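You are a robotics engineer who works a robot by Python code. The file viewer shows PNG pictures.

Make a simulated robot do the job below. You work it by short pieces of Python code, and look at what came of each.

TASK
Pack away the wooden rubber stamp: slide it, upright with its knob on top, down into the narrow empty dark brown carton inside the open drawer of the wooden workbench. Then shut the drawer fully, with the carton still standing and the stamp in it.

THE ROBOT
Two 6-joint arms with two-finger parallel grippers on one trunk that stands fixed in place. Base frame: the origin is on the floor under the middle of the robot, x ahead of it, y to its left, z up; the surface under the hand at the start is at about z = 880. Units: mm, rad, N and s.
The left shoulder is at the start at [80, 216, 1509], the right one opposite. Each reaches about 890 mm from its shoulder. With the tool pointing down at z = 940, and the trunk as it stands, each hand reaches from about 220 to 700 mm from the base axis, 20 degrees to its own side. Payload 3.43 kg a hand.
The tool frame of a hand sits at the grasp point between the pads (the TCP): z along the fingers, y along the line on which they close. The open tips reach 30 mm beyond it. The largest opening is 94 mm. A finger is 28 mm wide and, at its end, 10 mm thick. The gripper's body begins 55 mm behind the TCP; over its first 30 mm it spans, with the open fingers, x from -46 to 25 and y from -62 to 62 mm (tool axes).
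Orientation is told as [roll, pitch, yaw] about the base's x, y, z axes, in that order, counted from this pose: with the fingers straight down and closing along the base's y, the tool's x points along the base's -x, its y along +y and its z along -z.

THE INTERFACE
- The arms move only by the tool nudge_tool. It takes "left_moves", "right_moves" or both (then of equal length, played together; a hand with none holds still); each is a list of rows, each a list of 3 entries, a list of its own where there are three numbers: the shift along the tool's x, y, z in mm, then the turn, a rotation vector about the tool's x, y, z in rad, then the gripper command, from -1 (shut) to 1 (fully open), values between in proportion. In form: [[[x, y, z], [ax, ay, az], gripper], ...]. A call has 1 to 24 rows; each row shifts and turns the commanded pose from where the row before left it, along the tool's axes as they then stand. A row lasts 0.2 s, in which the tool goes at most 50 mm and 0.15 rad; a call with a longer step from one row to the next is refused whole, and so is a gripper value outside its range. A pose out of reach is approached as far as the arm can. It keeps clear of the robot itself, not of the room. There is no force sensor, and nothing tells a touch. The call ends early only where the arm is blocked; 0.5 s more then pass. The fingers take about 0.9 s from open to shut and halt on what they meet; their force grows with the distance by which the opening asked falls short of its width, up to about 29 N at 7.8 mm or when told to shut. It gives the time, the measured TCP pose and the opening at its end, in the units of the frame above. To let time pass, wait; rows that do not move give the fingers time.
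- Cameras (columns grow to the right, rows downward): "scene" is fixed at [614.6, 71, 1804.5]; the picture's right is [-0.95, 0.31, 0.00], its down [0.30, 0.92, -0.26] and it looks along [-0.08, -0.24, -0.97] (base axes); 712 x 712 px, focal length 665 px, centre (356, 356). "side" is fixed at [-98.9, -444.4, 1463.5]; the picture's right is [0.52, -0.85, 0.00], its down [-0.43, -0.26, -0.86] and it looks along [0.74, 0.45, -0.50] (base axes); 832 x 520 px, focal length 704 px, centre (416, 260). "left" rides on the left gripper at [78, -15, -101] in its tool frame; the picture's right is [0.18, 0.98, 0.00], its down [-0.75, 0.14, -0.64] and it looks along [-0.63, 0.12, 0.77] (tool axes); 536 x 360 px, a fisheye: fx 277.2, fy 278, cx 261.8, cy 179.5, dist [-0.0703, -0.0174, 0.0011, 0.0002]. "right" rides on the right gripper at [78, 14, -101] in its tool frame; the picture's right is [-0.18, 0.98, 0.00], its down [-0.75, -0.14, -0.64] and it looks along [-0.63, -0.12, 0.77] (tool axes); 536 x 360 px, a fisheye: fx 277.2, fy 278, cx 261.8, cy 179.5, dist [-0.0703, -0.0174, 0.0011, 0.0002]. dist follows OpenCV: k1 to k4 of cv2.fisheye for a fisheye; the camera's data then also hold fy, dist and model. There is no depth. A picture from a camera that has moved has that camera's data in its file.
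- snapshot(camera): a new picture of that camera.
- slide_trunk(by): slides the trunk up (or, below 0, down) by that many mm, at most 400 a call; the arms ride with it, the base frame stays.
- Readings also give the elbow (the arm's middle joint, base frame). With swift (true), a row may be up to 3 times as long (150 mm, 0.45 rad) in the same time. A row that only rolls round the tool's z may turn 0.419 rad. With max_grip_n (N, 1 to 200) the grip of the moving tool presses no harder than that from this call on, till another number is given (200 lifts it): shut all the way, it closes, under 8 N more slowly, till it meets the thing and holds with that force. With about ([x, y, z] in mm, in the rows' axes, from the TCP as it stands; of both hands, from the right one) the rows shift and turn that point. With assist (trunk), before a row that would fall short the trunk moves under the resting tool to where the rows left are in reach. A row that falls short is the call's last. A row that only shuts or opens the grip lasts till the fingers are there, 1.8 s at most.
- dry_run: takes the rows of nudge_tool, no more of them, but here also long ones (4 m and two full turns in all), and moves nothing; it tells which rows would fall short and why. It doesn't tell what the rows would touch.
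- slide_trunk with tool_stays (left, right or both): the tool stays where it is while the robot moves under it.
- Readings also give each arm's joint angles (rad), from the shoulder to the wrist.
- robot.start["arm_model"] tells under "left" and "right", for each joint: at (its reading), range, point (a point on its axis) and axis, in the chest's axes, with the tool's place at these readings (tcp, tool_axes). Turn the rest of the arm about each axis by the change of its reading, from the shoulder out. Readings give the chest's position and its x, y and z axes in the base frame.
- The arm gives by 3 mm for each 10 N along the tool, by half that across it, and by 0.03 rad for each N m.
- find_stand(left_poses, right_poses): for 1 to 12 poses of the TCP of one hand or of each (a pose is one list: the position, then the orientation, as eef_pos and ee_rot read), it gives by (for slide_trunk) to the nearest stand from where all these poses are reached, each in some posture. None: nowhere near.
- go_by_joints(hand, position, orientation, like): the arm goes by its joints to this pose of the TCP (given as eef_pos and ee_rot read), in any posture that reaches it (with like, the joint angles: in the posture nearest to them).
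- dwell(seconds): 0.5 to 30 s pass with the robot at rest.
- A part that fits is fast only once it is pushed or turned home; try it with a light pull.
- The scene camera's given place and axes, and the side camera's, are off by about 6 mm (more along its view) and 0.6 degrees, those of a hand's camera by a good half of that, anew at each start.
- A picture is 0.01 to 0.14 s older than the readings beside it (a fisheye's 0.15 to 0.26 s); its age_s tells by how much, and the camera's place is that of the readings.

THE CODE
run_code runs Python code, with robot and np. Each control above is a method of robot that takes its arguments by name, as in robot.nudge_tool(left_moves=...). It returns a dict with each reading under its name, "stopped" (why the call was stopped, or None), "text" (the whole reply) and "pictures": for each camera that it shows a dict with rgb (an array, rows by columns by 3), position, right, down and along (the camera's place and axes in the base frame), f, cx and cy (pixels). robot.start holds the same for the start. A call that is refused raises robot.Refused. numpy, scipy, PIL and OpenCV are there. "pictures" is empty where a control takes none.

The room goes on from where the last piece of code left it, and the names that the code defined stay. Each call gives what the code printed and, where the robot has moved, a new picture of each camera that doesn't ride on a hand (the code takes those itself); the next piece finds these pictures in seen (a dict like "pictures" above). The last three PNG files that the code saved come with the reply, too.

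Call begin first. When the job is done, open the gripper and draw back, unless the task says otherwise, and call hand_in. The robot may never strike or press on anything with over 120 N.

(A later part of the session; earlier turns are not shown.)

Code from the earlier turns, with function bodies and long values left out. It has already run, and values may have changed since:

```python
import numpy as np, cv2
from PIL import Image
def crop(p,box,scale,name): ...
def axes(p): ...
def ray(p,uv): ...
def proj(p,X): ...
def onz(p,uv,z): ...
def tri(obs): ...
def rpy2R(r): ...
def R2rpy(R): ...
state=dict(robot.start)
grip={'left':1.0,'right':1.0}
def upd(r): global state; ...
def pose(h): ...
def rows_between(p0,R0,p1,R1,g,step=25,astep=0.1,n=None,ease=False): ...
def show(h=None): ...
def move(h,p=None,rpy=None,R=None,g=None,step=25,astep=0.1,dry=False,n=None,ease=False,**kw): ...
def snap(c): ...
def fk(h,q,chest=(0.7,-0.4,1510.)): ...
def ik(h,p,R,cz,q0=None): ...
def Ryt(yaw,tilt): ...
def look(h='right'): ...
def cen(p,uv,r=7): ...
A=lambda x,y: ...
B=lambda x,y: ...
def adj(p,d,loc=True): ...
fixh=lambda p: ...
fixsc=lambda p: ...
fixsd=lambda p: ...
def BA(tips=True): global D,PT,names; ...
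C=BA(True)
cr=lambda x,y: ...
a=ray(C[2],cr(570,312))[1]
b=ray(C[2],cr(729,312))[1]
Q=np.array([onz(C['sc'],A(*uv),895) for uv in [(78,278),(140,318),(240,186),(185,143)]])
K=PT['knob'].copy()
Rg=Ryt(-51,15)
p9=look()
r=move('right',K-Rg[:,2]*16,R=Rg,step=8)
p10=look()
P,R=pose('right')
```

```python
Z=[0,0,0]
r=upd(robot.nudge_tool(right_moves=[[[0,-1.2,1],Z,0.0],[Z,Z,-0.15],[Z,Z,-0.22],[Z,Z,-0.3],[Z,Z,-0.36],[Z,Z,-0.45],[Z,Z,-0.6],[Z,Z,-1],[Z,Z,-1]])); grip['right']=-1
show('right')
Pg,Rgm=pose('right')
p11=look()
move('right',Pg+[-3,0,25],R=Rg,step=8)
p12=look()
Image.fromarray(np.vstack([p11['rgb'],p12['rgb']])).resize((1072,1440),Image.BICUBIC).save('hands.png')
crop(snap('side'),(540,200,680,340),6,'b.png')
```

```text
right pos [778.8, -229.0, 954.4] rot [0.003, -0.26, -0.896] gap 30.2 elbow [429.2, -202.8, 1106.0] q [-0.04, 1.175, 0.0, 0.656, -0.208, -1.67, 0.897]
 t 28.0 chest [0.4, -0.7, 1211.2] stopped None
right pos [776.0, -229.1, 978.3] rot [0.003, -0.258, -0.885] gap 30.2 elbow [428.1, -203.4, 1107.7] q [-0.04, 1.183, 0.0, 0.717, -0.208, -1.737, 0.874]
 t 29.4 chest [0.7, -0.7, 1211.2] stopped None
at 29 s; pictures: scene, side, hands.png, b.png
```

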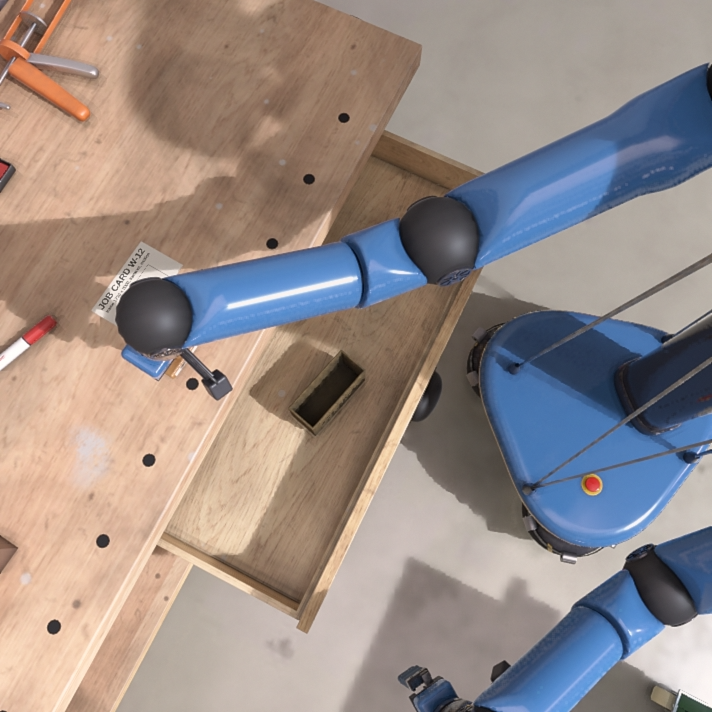

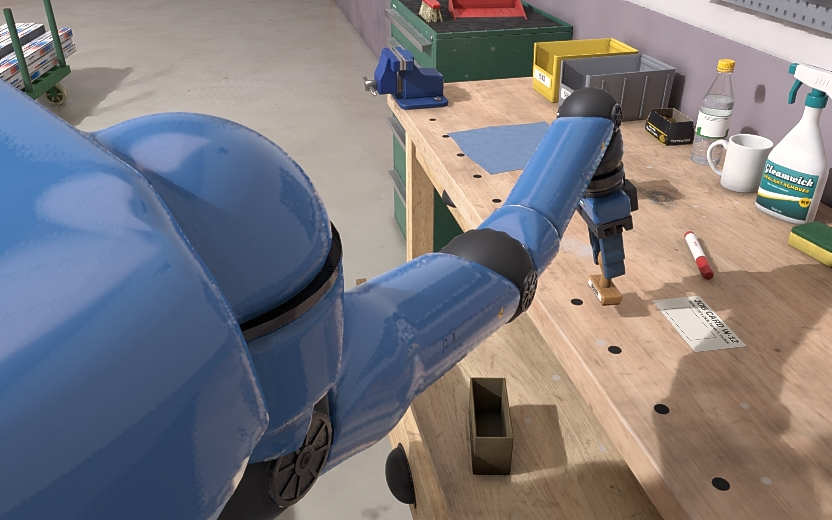

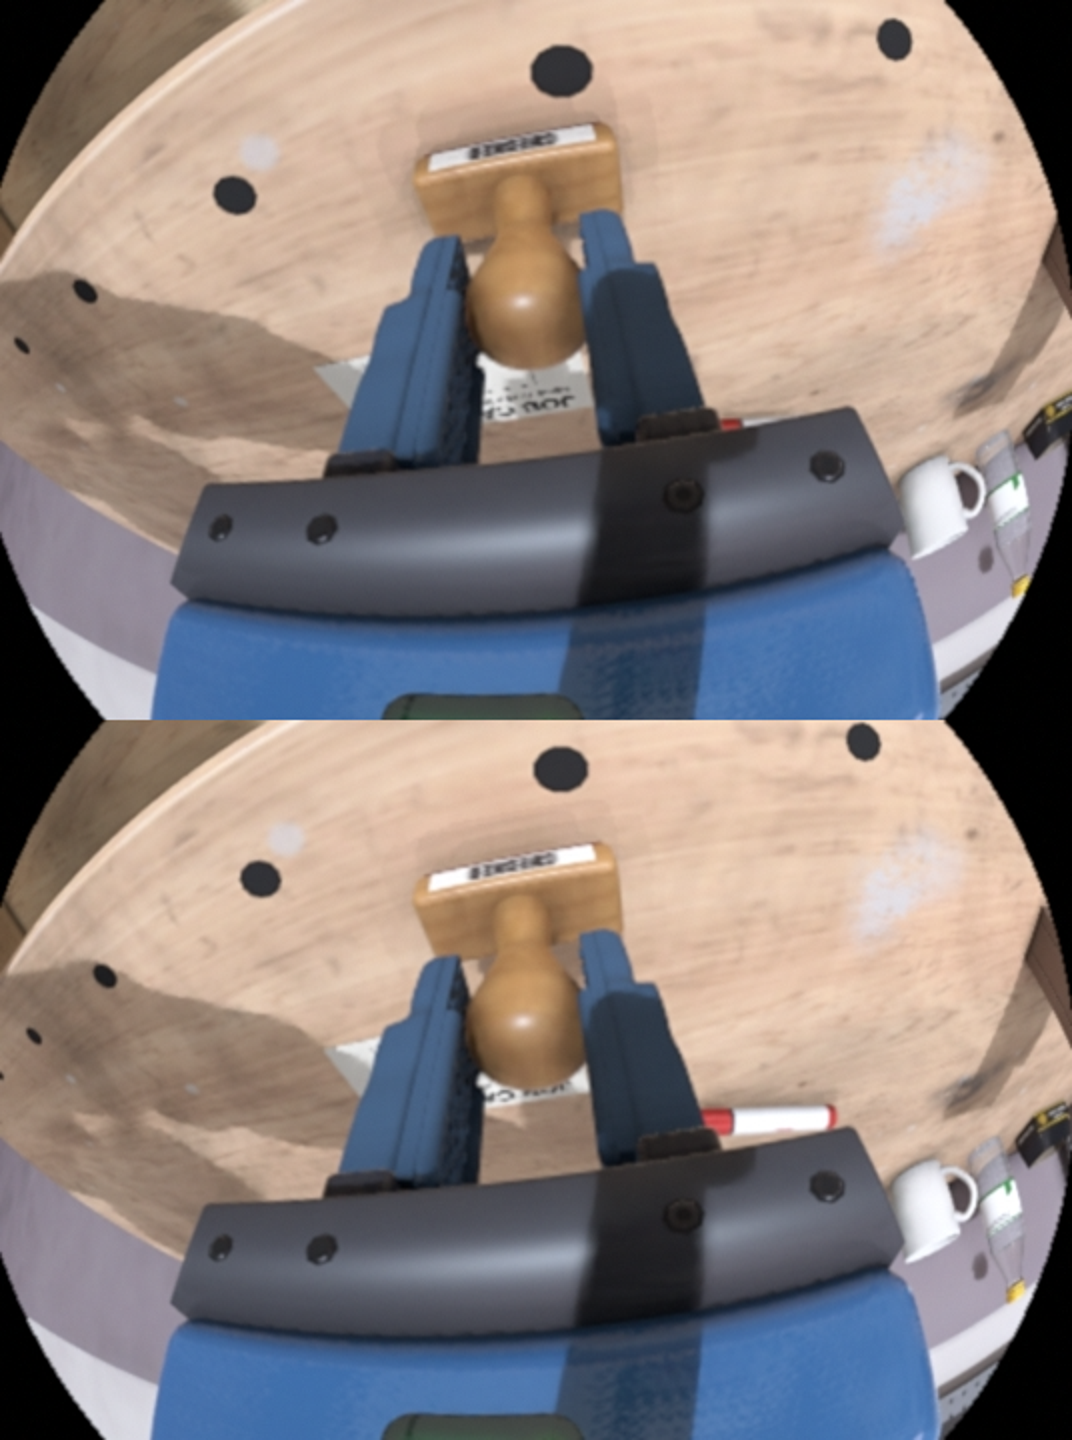

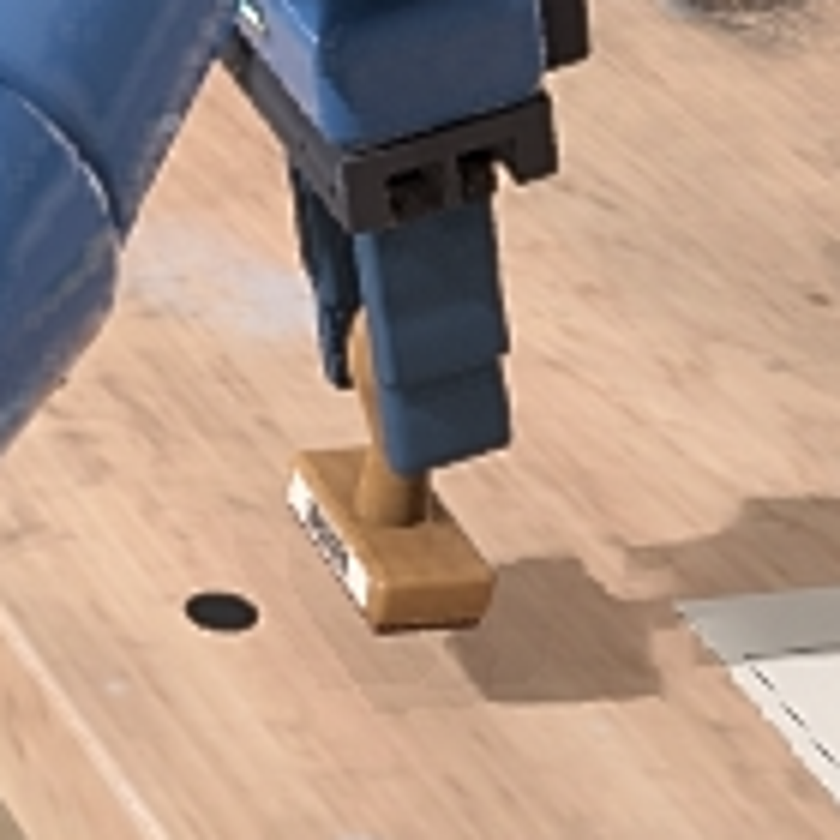

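```python
Kt=Rgm.T@(K-Pg); print('knob in tool',Kt)
Kt[1]=0
cc=np.mean([PT[k] for k in('fL','fR','nL','nR')],0); u=(PT['fL']+PT['fR']-PT['nL']-PT['nR']); ya=np.degrees(np.arctan2(u[1],u[0])); print(cc,ya)
Rc=Ryt(ya-90,15)
tcp_for=lambda zbase: np.r_[cc[:2],zbase+61.2]-Rc@Kt
for P_ in ([740,-208,985],[650,-165,980],tcp_for(870),tcp_for(810),tcp_for(720)):
    for cz in (1300,1330):
        q,e,el=ik('right',np.array(P_,float),Rc,cz); print(P_,cz,np.degrees(q),round(e,1),el)
move('right',[740,-208,985],R=Rg,step=12)
r=upd(robot.slide_trunk(by=105,tool_stays='right')); show()
move('right',[650,-165,980],R=Rc,step=15)
```

```text
knob in tool [ 0.9  0.7 16.3]
[ 593.1 -144.7  786.8] 30.722434742314565
[740, -208, 985] 1300 [ -4.8  55.7   0.   51.1 -13.7 -99.9  60.9] 0.0 [ 399.3 -189.  1126.4]
[740, -208, 985] 1330 [ -4.8  54.6   0.   47.9 -13.5 -95.7  62. ] 0.0 [ 396.  -189.2 1150.4]
[650, -165, 980] 1300 [ -10.1   39.8    0.    81.4  -15.5 -115.    62. ] 0.0 [ 336.5 -170.4 1045.3]
[650, -165, 980] 1330 [ -10.1   37.8    0.    79.2  -15.  -111.    63.2] 0.0 [ 327.9 -171.9 1066.6]
[ 591.4 -141.8  947.2] 1300 [ -14.    28.8    0.    93.6  -16.4 -115.    65.1] 9.3 [ 281.2 -166.  1000.4]
[ 591.4 -141.8  947.2] 1330 [ -13.9   27.8    0.    90.6  -15.6 -113.2   66.4] 0.0 [ 276.  -167.6 1026.8]
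[ 591.4 -141.8  887.2] 1300 [ -13.9   26.2    0.    87.6  -15.1 -108.7   67.7] 0.0 [ 267.7 -169.6  991.2]
[ 591.4 -141.8  887.2] 1330 [ -13.9   24.9    0.    84.   -14.8 -104.    69. ] 0.0 [ 261.1 -171.3 1017.1]
[ 591.4 -141.8  797.2] 1300 [-13.9  23.6   0.   75.2 -14.4 -94.3  71.5] 0.0 [ 254.2 -173.   982.9]
[ 591.4 -141.8  797.2] 1330 [-13.9  23.7   0.   69.8 -14.3 -89.   72.9] 0.0 [ 254.4 -172.9 1013.1]
right pos [740.1, -207.5, 984.1] rot [-0.004, -0.264, -0.891] gap 30.2 elbow [409.4, -190.5, 1062.9] q [-0.079, 1.045, 0.0, 1.03, -0.232, -1.918, 0.874]
 t 30.8 chest [0.7, -0.7, 1211.2] stopped None
left pos [598.1, 329.2, 911.5] rot [-0.005, -0.176, 0.209] gap 93.9 elbow [271.5, 259.5, 1004.2] q [0.22, 0.461, 0.0, 1.573, 0.007, -1.857, -0.009]
right pos [740.1, -207.3, 983.9] rot [-0.004, -0.264, -0.891] gap 30.2 elbow [395.2, -191.1, 1127.2] q [-0.079, 0.932, 0.0, 0.93, -0.222, -1.71, 0.923]
 t 33.0 chest [0.2, 0.2, 1312.0] stopped None
right pos [649.9, -166.1, 980.0] rot [0.005, -0.261, -1.034] gap 30.2 elbow [332.4, -170.1, 1053.5] q [-0.173, 0.672, 0.0, 1.421, -0.265, -1.981, 1.087]
 t 35.0 chest [0.2, 0.1, 1312.0] stopped None
at 35 s; pictures: scene, side
```

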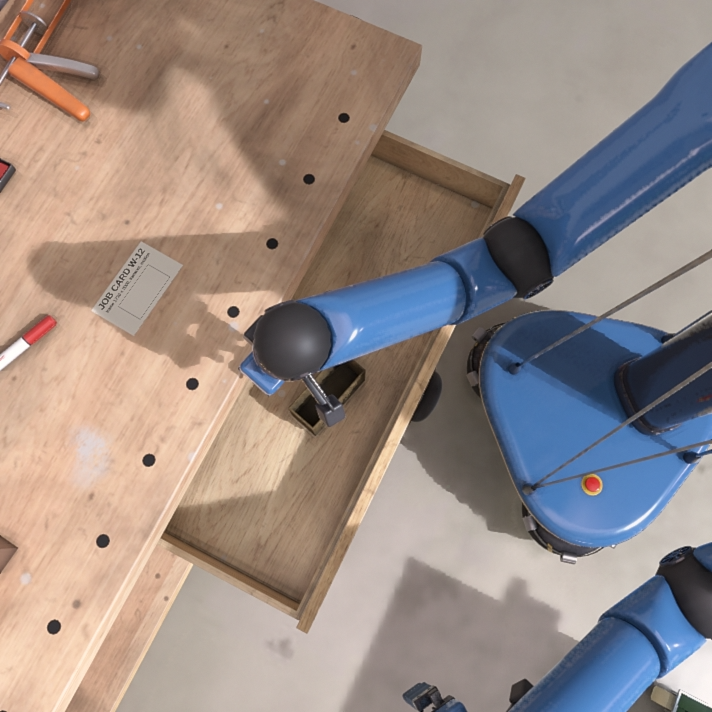

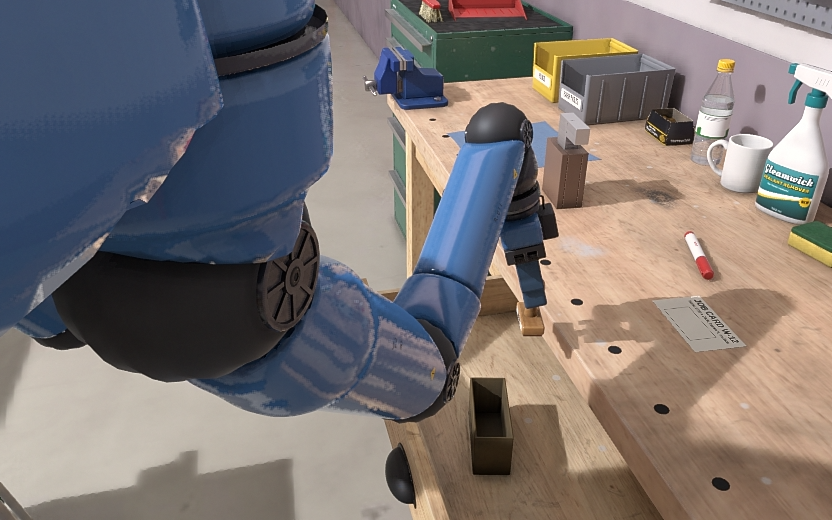

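```python
move('right',[620,-152,945],R=Rc,step=14)
move('right',tcp_for(830),R=Rc,step=14)
move('right',tcp_for(799),R=Rc,step=8)
def overlay(p,fix,scale,box,name,extra=[]):
    c=fix(p); im=np.array(Image.fromarray(p['rgb']).crop(box).resize(((box[2]-box[0])*scale,(box[3]-box[1])*scale),Image.BICUBIC))
    P,R=pose('right'); k=P+R@Kt
    ux=R[:,1].copy(); ux[2]=0; ux/=np.linalg.norm(ux); uy=np.array([-ux[1],ux[0],0])
    def pl(X,col):
        for a,b in zip(X,X[1:]+X[:1]):
            for s in np.linspace(0,1,14):
                w=(proj(c,a+(b-a)*s)-box[:2])*scale; cv2.circle(im,(int(w[0]),int(w[1])),1,col,-1)
    pl([PT[k_] for k_ in('fL','fR','nR','nL')],(0,255,0))
    for z,col in ((k[2]-61.2+17,(255,0,0)),(786.8,(0,200,255))):
        pl([np.r_[k[:2],z]+a*30*ux+b*15*uy for a,b in((1,1),(1,-1),(-1,-1),(-1,1))],col)
    Image.fromarray(im).save(name)
p13=look()
overlay(p13,fixh,4,(130,10,400,220),'a.png')
overlay(snap('side'),fixsd,6,(430,330,560,490),'b.png')
```

```text
right pos [616.7, -151.3, 946.6] rot [-0.002, -0.267, -1.033] gap 30.2 elbow [302.9, -167.7, 1027.2] q [-0.211, 0.565, 0.0, 1.497, -0.274, -1.965, 1.127]
 t 36.3 chest [-0.1, 0.1, 1312.0] stopped None
right pos [594.7, -142.0, 907.9] rot [-0.005, -0.263, -1.032] gap 30.2 elbow [273.8, -167.5, 1007.2] q [-0.243, 0.473, 0.0, 1.527, -0.269, -1.915, 1.173]
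 t 37.5 chest [-0.2, 0.1, 1312.0] stopped None
right pos [591.1, -142.3, 873.4] rot [0.001, -0.256, -1.036] gap 30.2 elbow [263.1, -172.9, 998.4] q [-0.239, 0.435, 0.0, 1.487, -0.253, -1.834, 1.196]
 t 38.6 chest [0.0, 0.0, 1312.0] stopped None
at 39 s; pictures: scene, side, a.png, b.png
```

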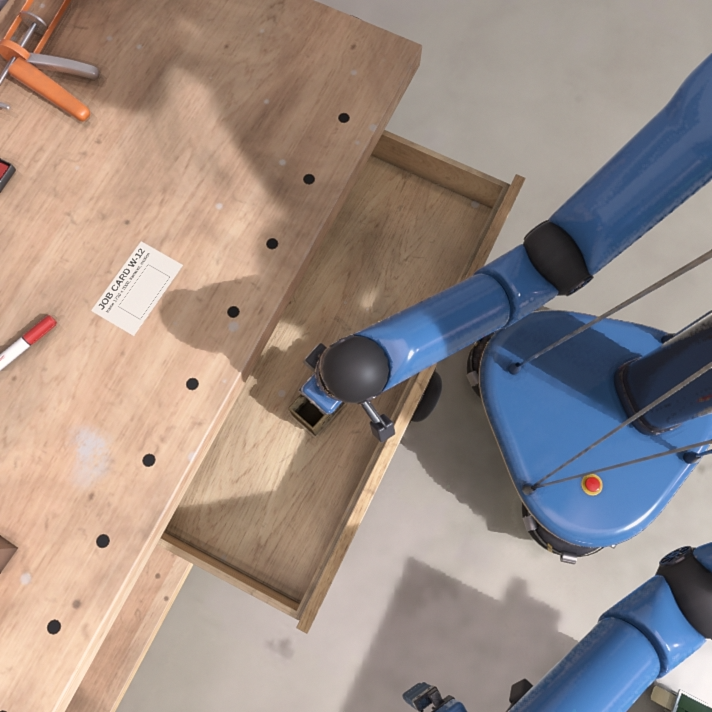

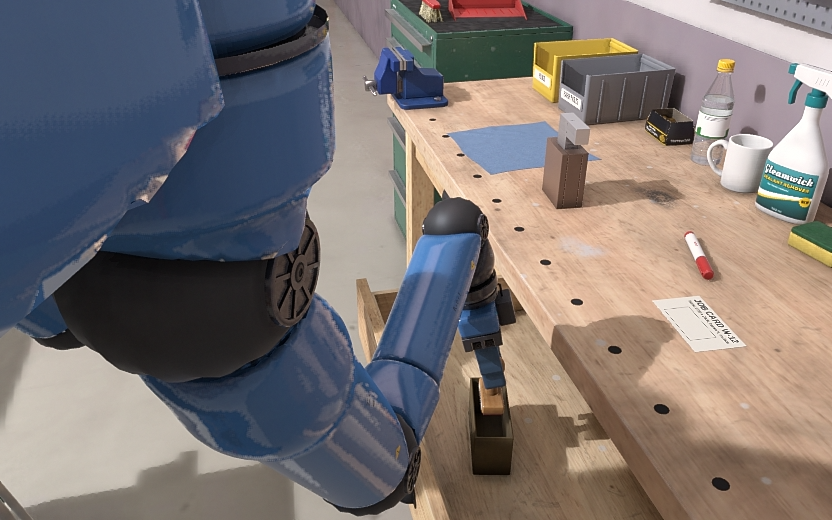

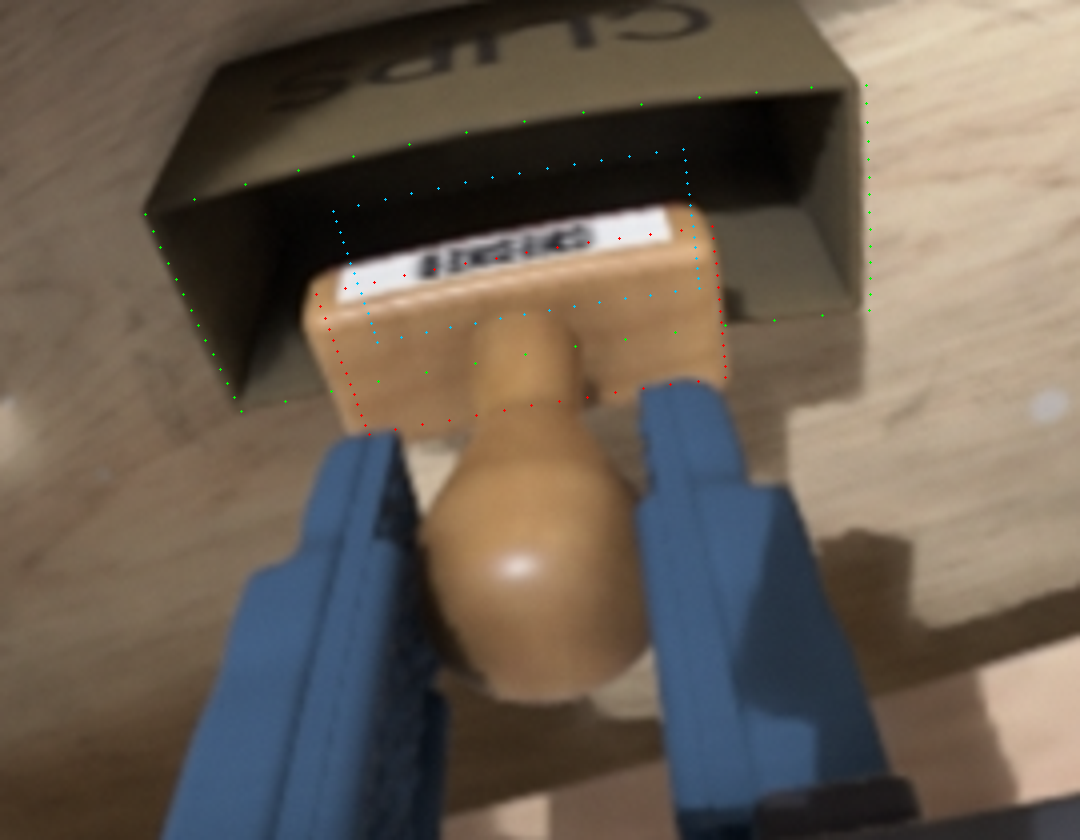

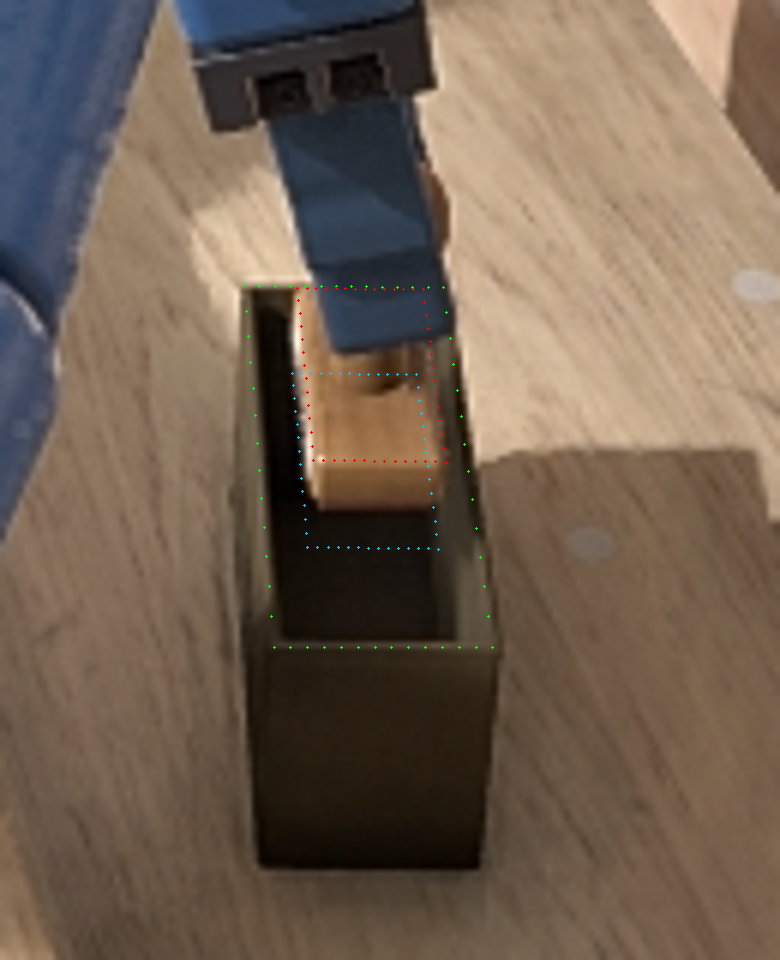

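```python
move('right',tcp_for(742),R=Rc,step=6)
p14=look()
overlay(p14,fixh,4,(110,10,420,240),'a.png')
overlay(snap('side'),fixsd,6,(400,330,560,490),'b.png')
```

```text
right pos [591.9, -142.0, 821.0] rot [0.005, -0.261, -1.038] gap 30.2 elbow [253.9, -173.6, 997.9] q [-0.241, 0.408, 0.0, 1.356, -0.25, -1.677, 1.239]
 t 41.0 chest [0.1, 0.2, 1312.0] stopped None
at 41 s; pictures: scene, side, a.png, b.png
```

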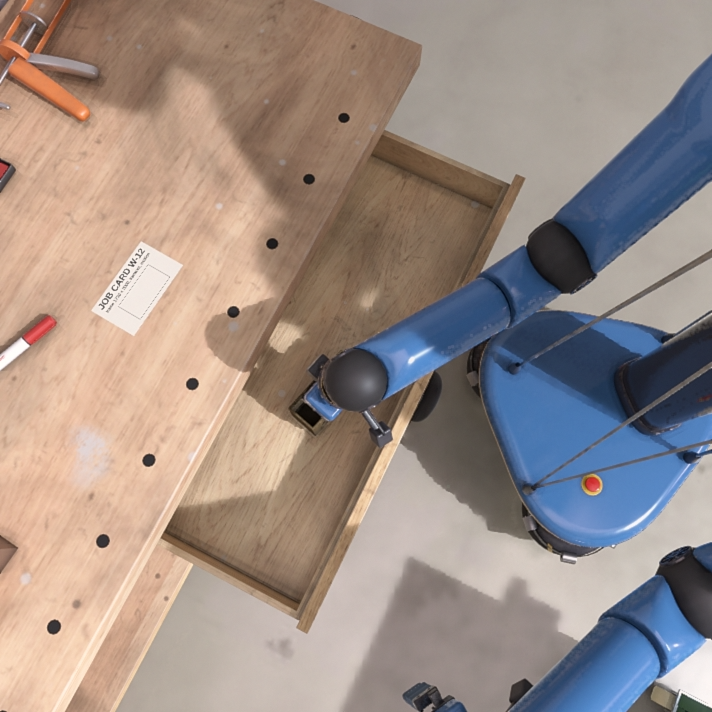

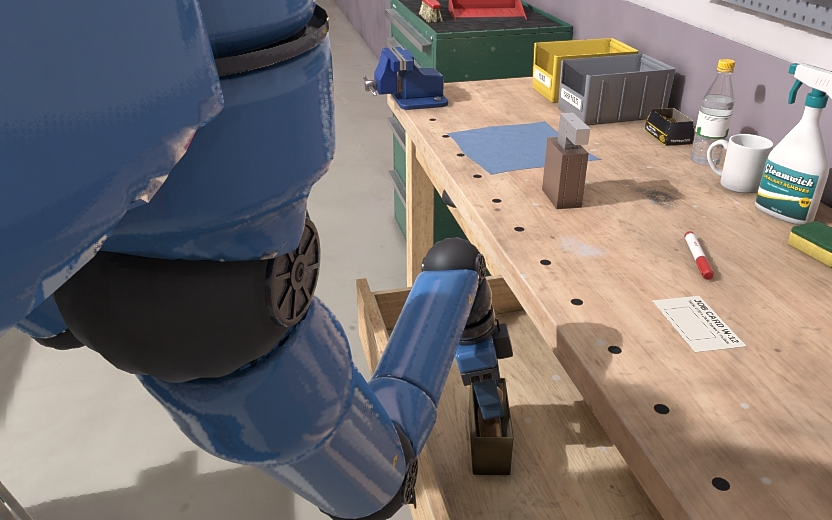

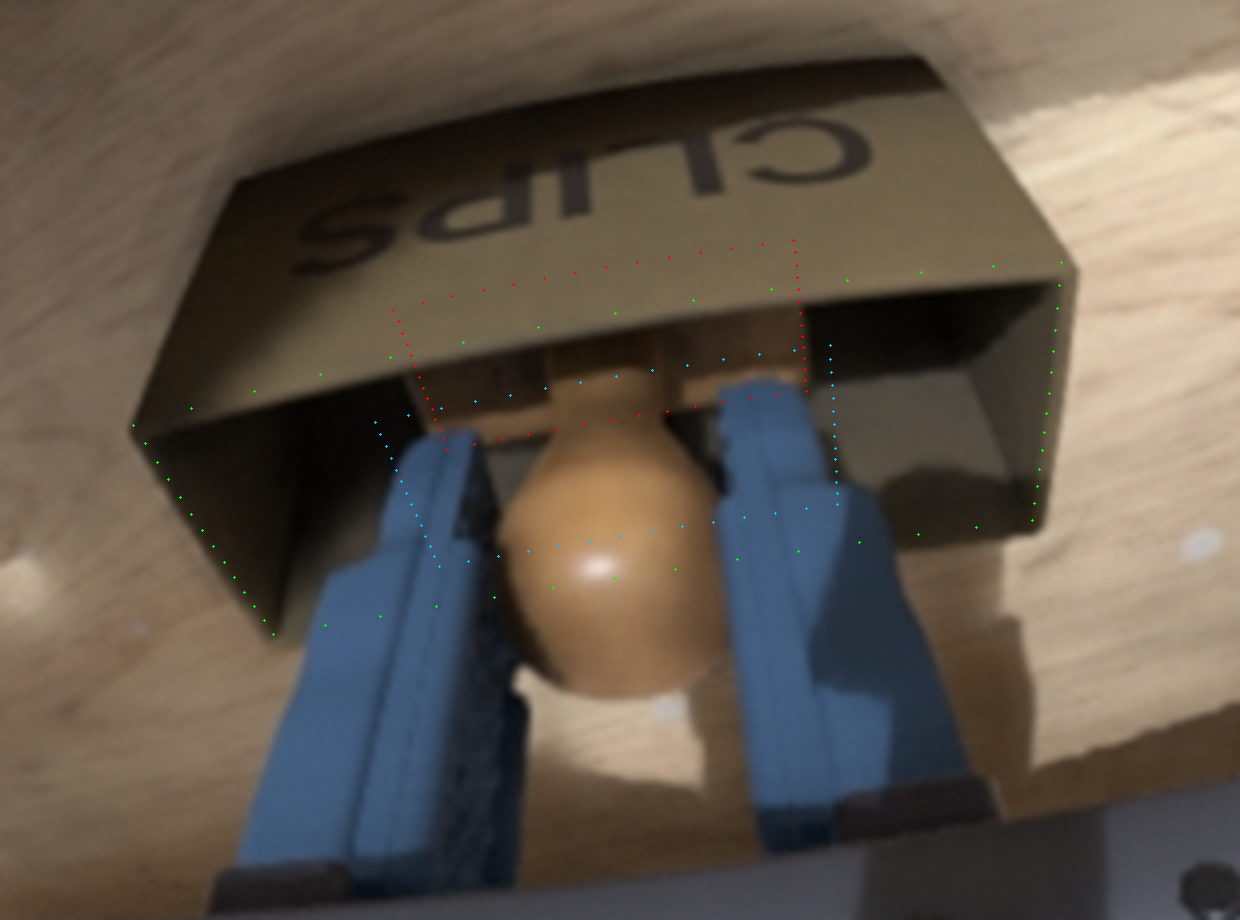

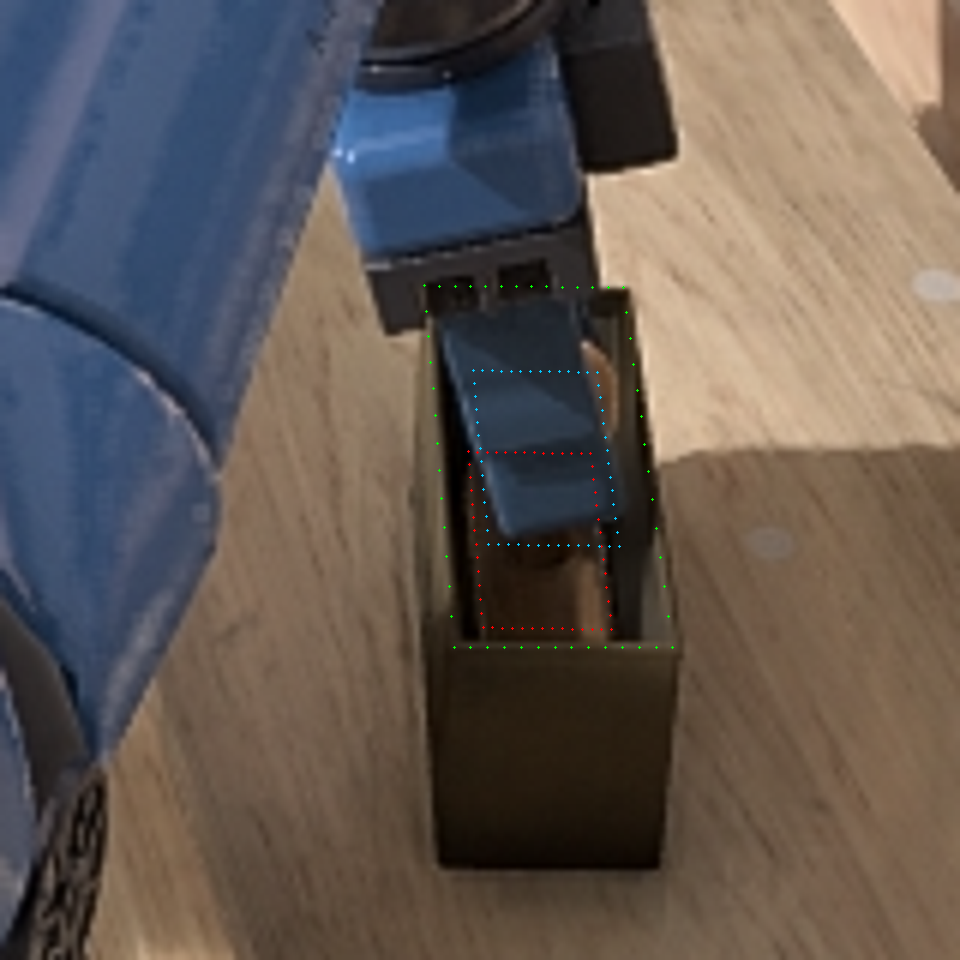

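```python
def rel(h,d,n=1,g=None,rv=(0,0,0),**kw):
    P,R=pose(h); gg=grip[h] if g is None else g; grip[h]=gg
    r=upd(robot.nudge_tool(**{h+'_moves':[[[float(x) for x in R.T@np.array(d,float)/n],[float(x)/n for x in rv],gg]]*n},**kw))
    if r['stopped']: print('STOPPED',r['stopped'])
    return r
Ld=[]
u2=np.array([np.sin(np.radians(ya)),-np.cos(np.radians(ya)),0])
rel('right',np.array([0,0,-14])+u2*0.8,3); show('right'); Ld.append(look())
for i in range(4):
    rel('right',[0,0,-2.5]); print(state['right_eef_pos'],state['right_ee_rot'],state['right_finger_gap']); Ld.append(look())
def shift(a,b,box):
    g=lambda p:cv2.cvtColor(p['rgb'],cv2.COLOR_RGB2GRAY).astype(np.float32)
    A_,B_=g(a),g(b); x0,y0,x1,y1=box
    m=cv2.matchTemplate(cv2.resize(B_[y0-8:y1+8,x0-8:x1+8],None,fx=4,fy=4,interpolation=cv2.INTER_CUBIC),cv2.resize(A_[y0:y1,x0:x1],None,fx=4,fy=4,interpolation=cv2.INTER_CUBIC),cv2.TM_CCOEFF_NORMED)
    _,mx,_,l=cv2.minMaxLoc(m); return (np.array(l)-32)/4
for a,b in zip(Ld,Ld[1:]): print('carton text',shift(a,b,(220,50,320,90)),'knob',shift(a,b,(245,135,280,170)))
overlay(Ld[-1],fixh,4,(110,10,420,240),'a.png')
overlay(snap('side'),fixsd,6,(400,330,560,490),'b.png')
```

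```text
right pos [590.7, -144.1, 808.5] rot [0.004, -0.263, -1.034] gap 30.2 elbow [252.4, -172.5, 996.3] q [-0.239, 0.407, 0.0, 1.314, -0.25, -1.635, 1.246]
 t 41.9 chest [0.0, 0.1, 1312.0] stopped None
[591.8, -143.0, 804.5] [0.005, -0.261, -1.036] 30.2
[590.7, -141.5, 802.6] [0.005, -0.261, -1.036] 30.2
[591.5, -141.0, 798.9] [0.005, -0.261, -1.036] 30.2
[591.8, -142.4, 799.1] [0.003, -0.261, -1.036] 30.2
carton text [1.  0.8] knob [0.  0.2]
carton text [1.2 3.5] knob [0.  0.2]
carton text [-0.2  2. ] knob [0.  0.5]
carton text [-0.5  3.8] knob [0. 1.]
at 44 s; pictures: scene, side, a.png, b.png
```

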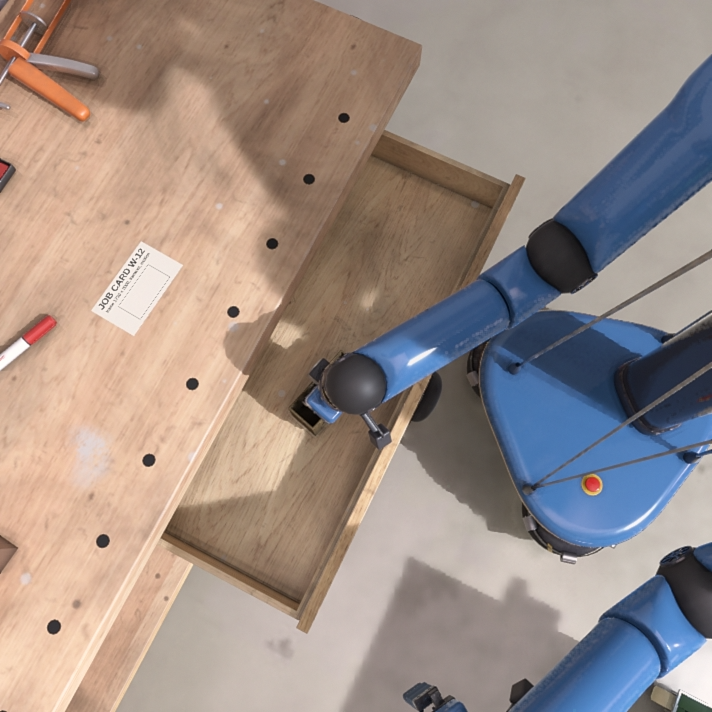

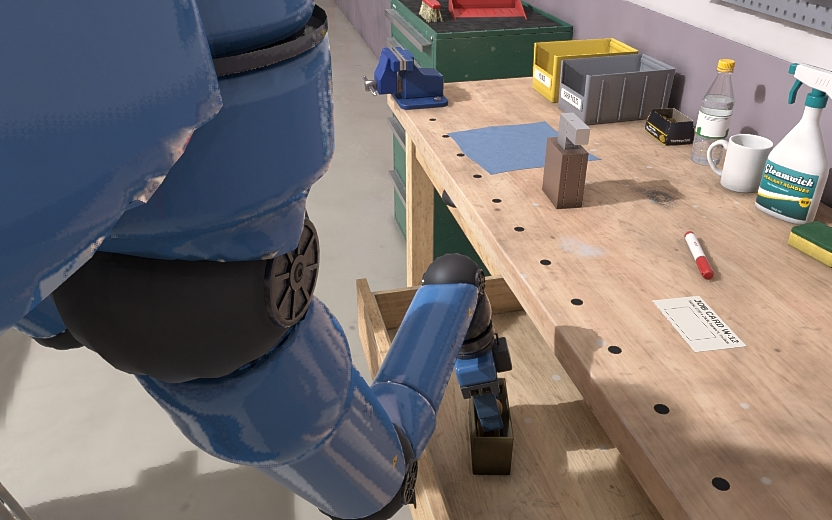

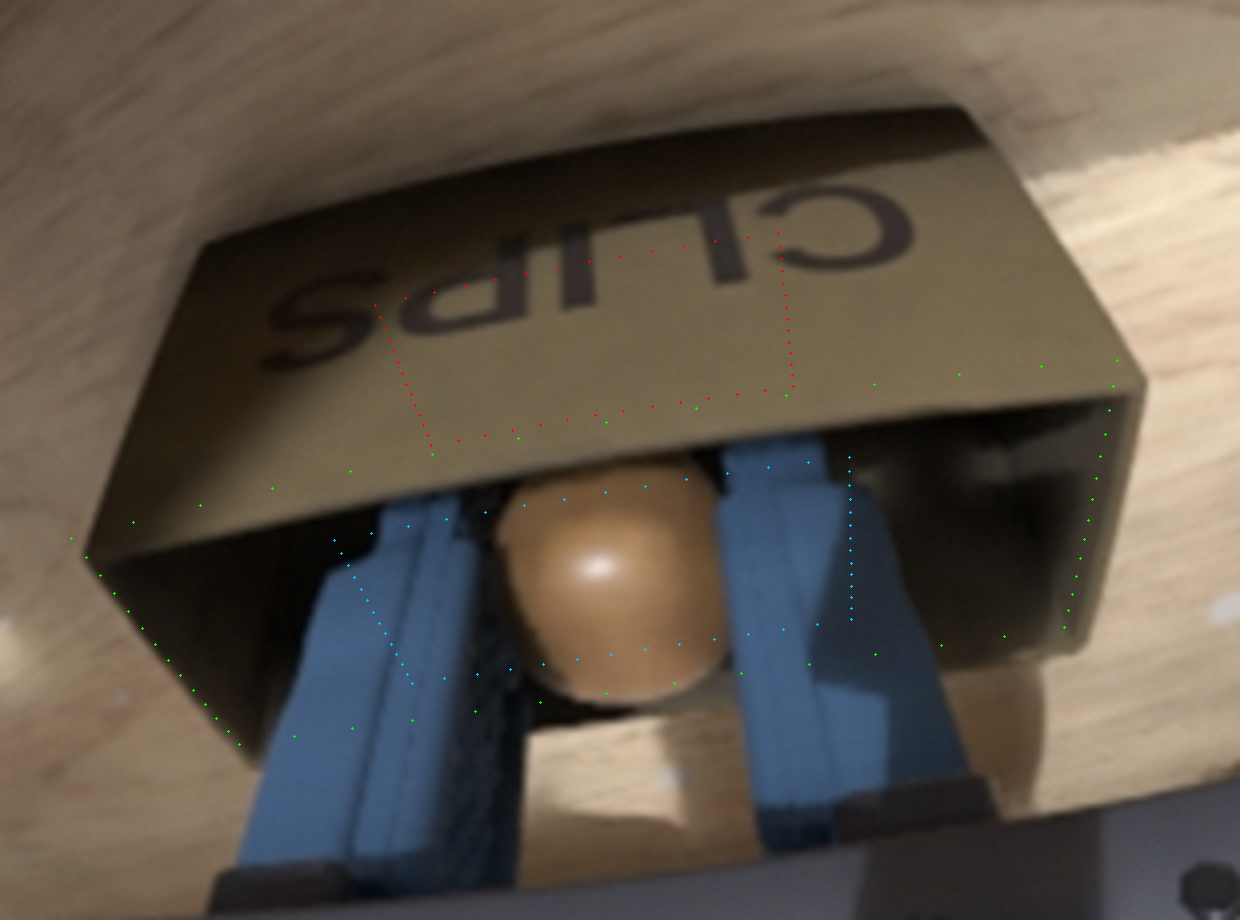

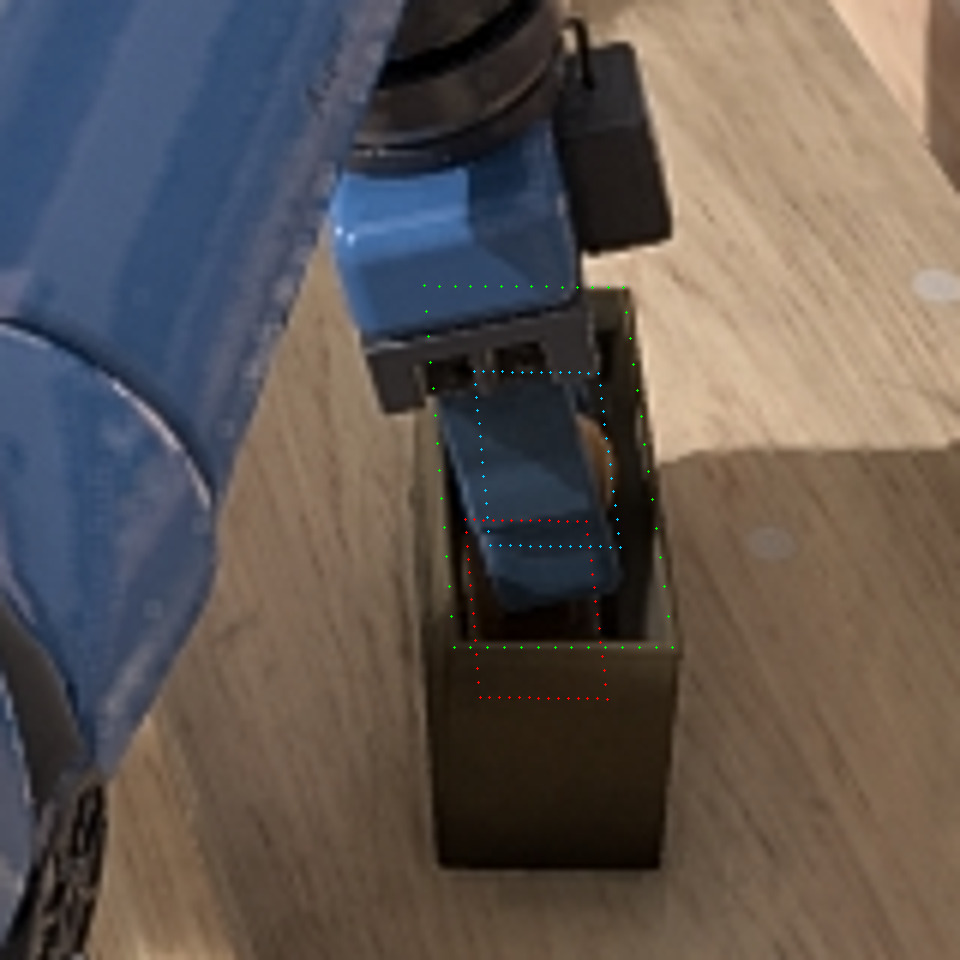

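```python
Ld=[]
upd(robot.dwell(seconds=0.5)); Ld.append(look()); print(state['right_eef_pos'])
for i in range(2):
    rel('right',[0,0,-2.0]); upd(robot.dwell(seconds=0.5)); print(state['right_eef_pos'],state['right_ee_rot'],state['right_finger_gap'],state['right_joint angles']); Ld.append(look())
    a,b=Ld[-2:]; s1=shift(a,b,(220,50,320,90)); s2=shift(a,b,(245,135,280,170)); print('carton text',s1,'knob',s2,'edge',shift(a,b,(250,175,280,190)))
    if s1[1]<1.2 or s2[1]>0.9: break
Image.fromarray(np.vstack([p['rgb'][90:220,190:340] for p in (p14,Ld[0],Ld[-1])])).resize((600,1560),Image.BICUBIC).save('a.png')
```

```text
[591.8, -142.4, 799.1]
[592.0, -142.3, 799.1] [0.005, -0.263, -1.038] 30.2 [-0.241, 0.412, 0.0, 1.278, -0.251, -1.606, 1.257]
carton text [0. 0.] knob [0. 0.] edge [0. 0.]
at 45 s; pictures: scene, side, a.png
```

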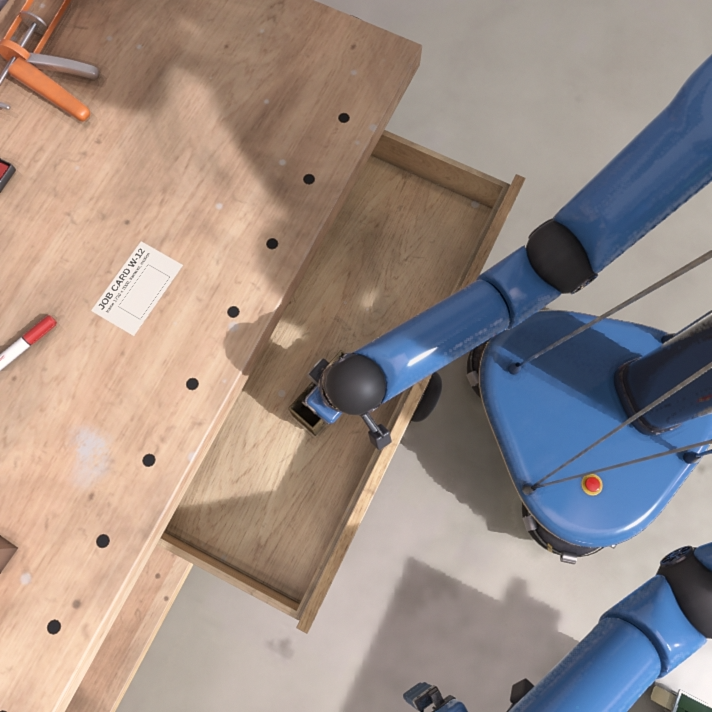

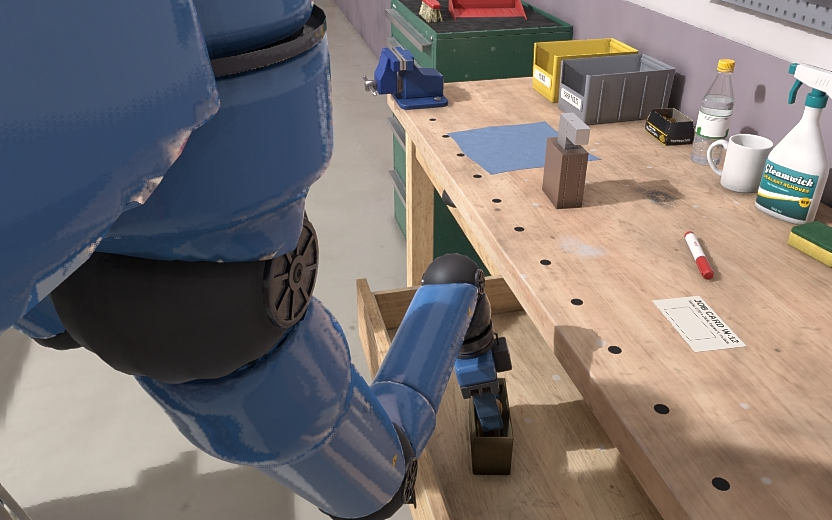

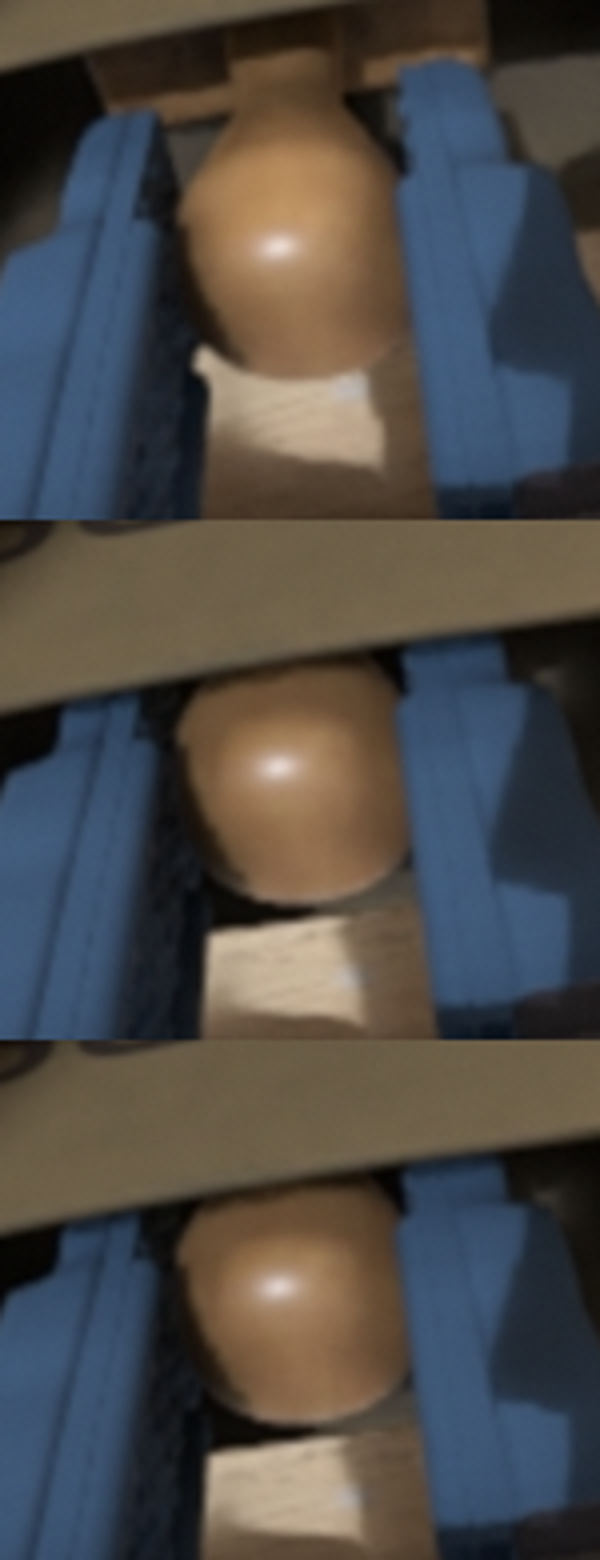

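```python
rel('right',[0,0,1.5])
r=upd(robot.nudge_tool(right_moves=[[Z,Z,-0.4],[Z,Z,-0.3],[Z,Z,-0.2],[Z,Z,-0.05],[Z,Z,-0.05]])); grip['right']=-0.05; show('right')
pa=look()
rel('right',[0,0,45],6); show('right')
rel('right',[0,0,45],3); show('right')
pb=look()
Image.fromarray(np.vstack([pa['rgb'],pb['rgb']])).resize((1072,1440),Image.BICUBIC).save('hands.png')
crop(snap('side'),(400,330,560,490),6,'b.png')
```

```text
right pos [591.3, -143.2, 796.1] rot [0.002, -0.263, -1.034] gap 45.1 elbow [253.3, -173.9, 993.9] q [-0.239, 0.41, 0.0, 1.276, -0.251, -1.604, 1.255]
 t 47.0 chest [0.0, 0.4, 1313.4] stopped None
right pos [591.2, -142.2, 840.3] rot [0.002, -0.263, -1.032] gap 45.1 elbow [255.5, -172.7, 997.2] q [-0.239, 0.419, 0.0, 1.401, -0.253, -1.733, 1.22]
 t 48.6 chest [-0.2, 0.4, 1313.4] stopped None
right pos [591.5, -140.7, 887.1] rot [0.002, -0.263, -1.032] gap 45.1 elbow [265.2, -167.8, 1003.0] q [-0.243, 0.447, 0.0, 1.504, -0.262, -1.861, 1.19]
 t 49.6 chest [-0.1, 0.4, 1313.4] stopped None
at 50 s; pictures: scene, side, hands.png, b.png
```

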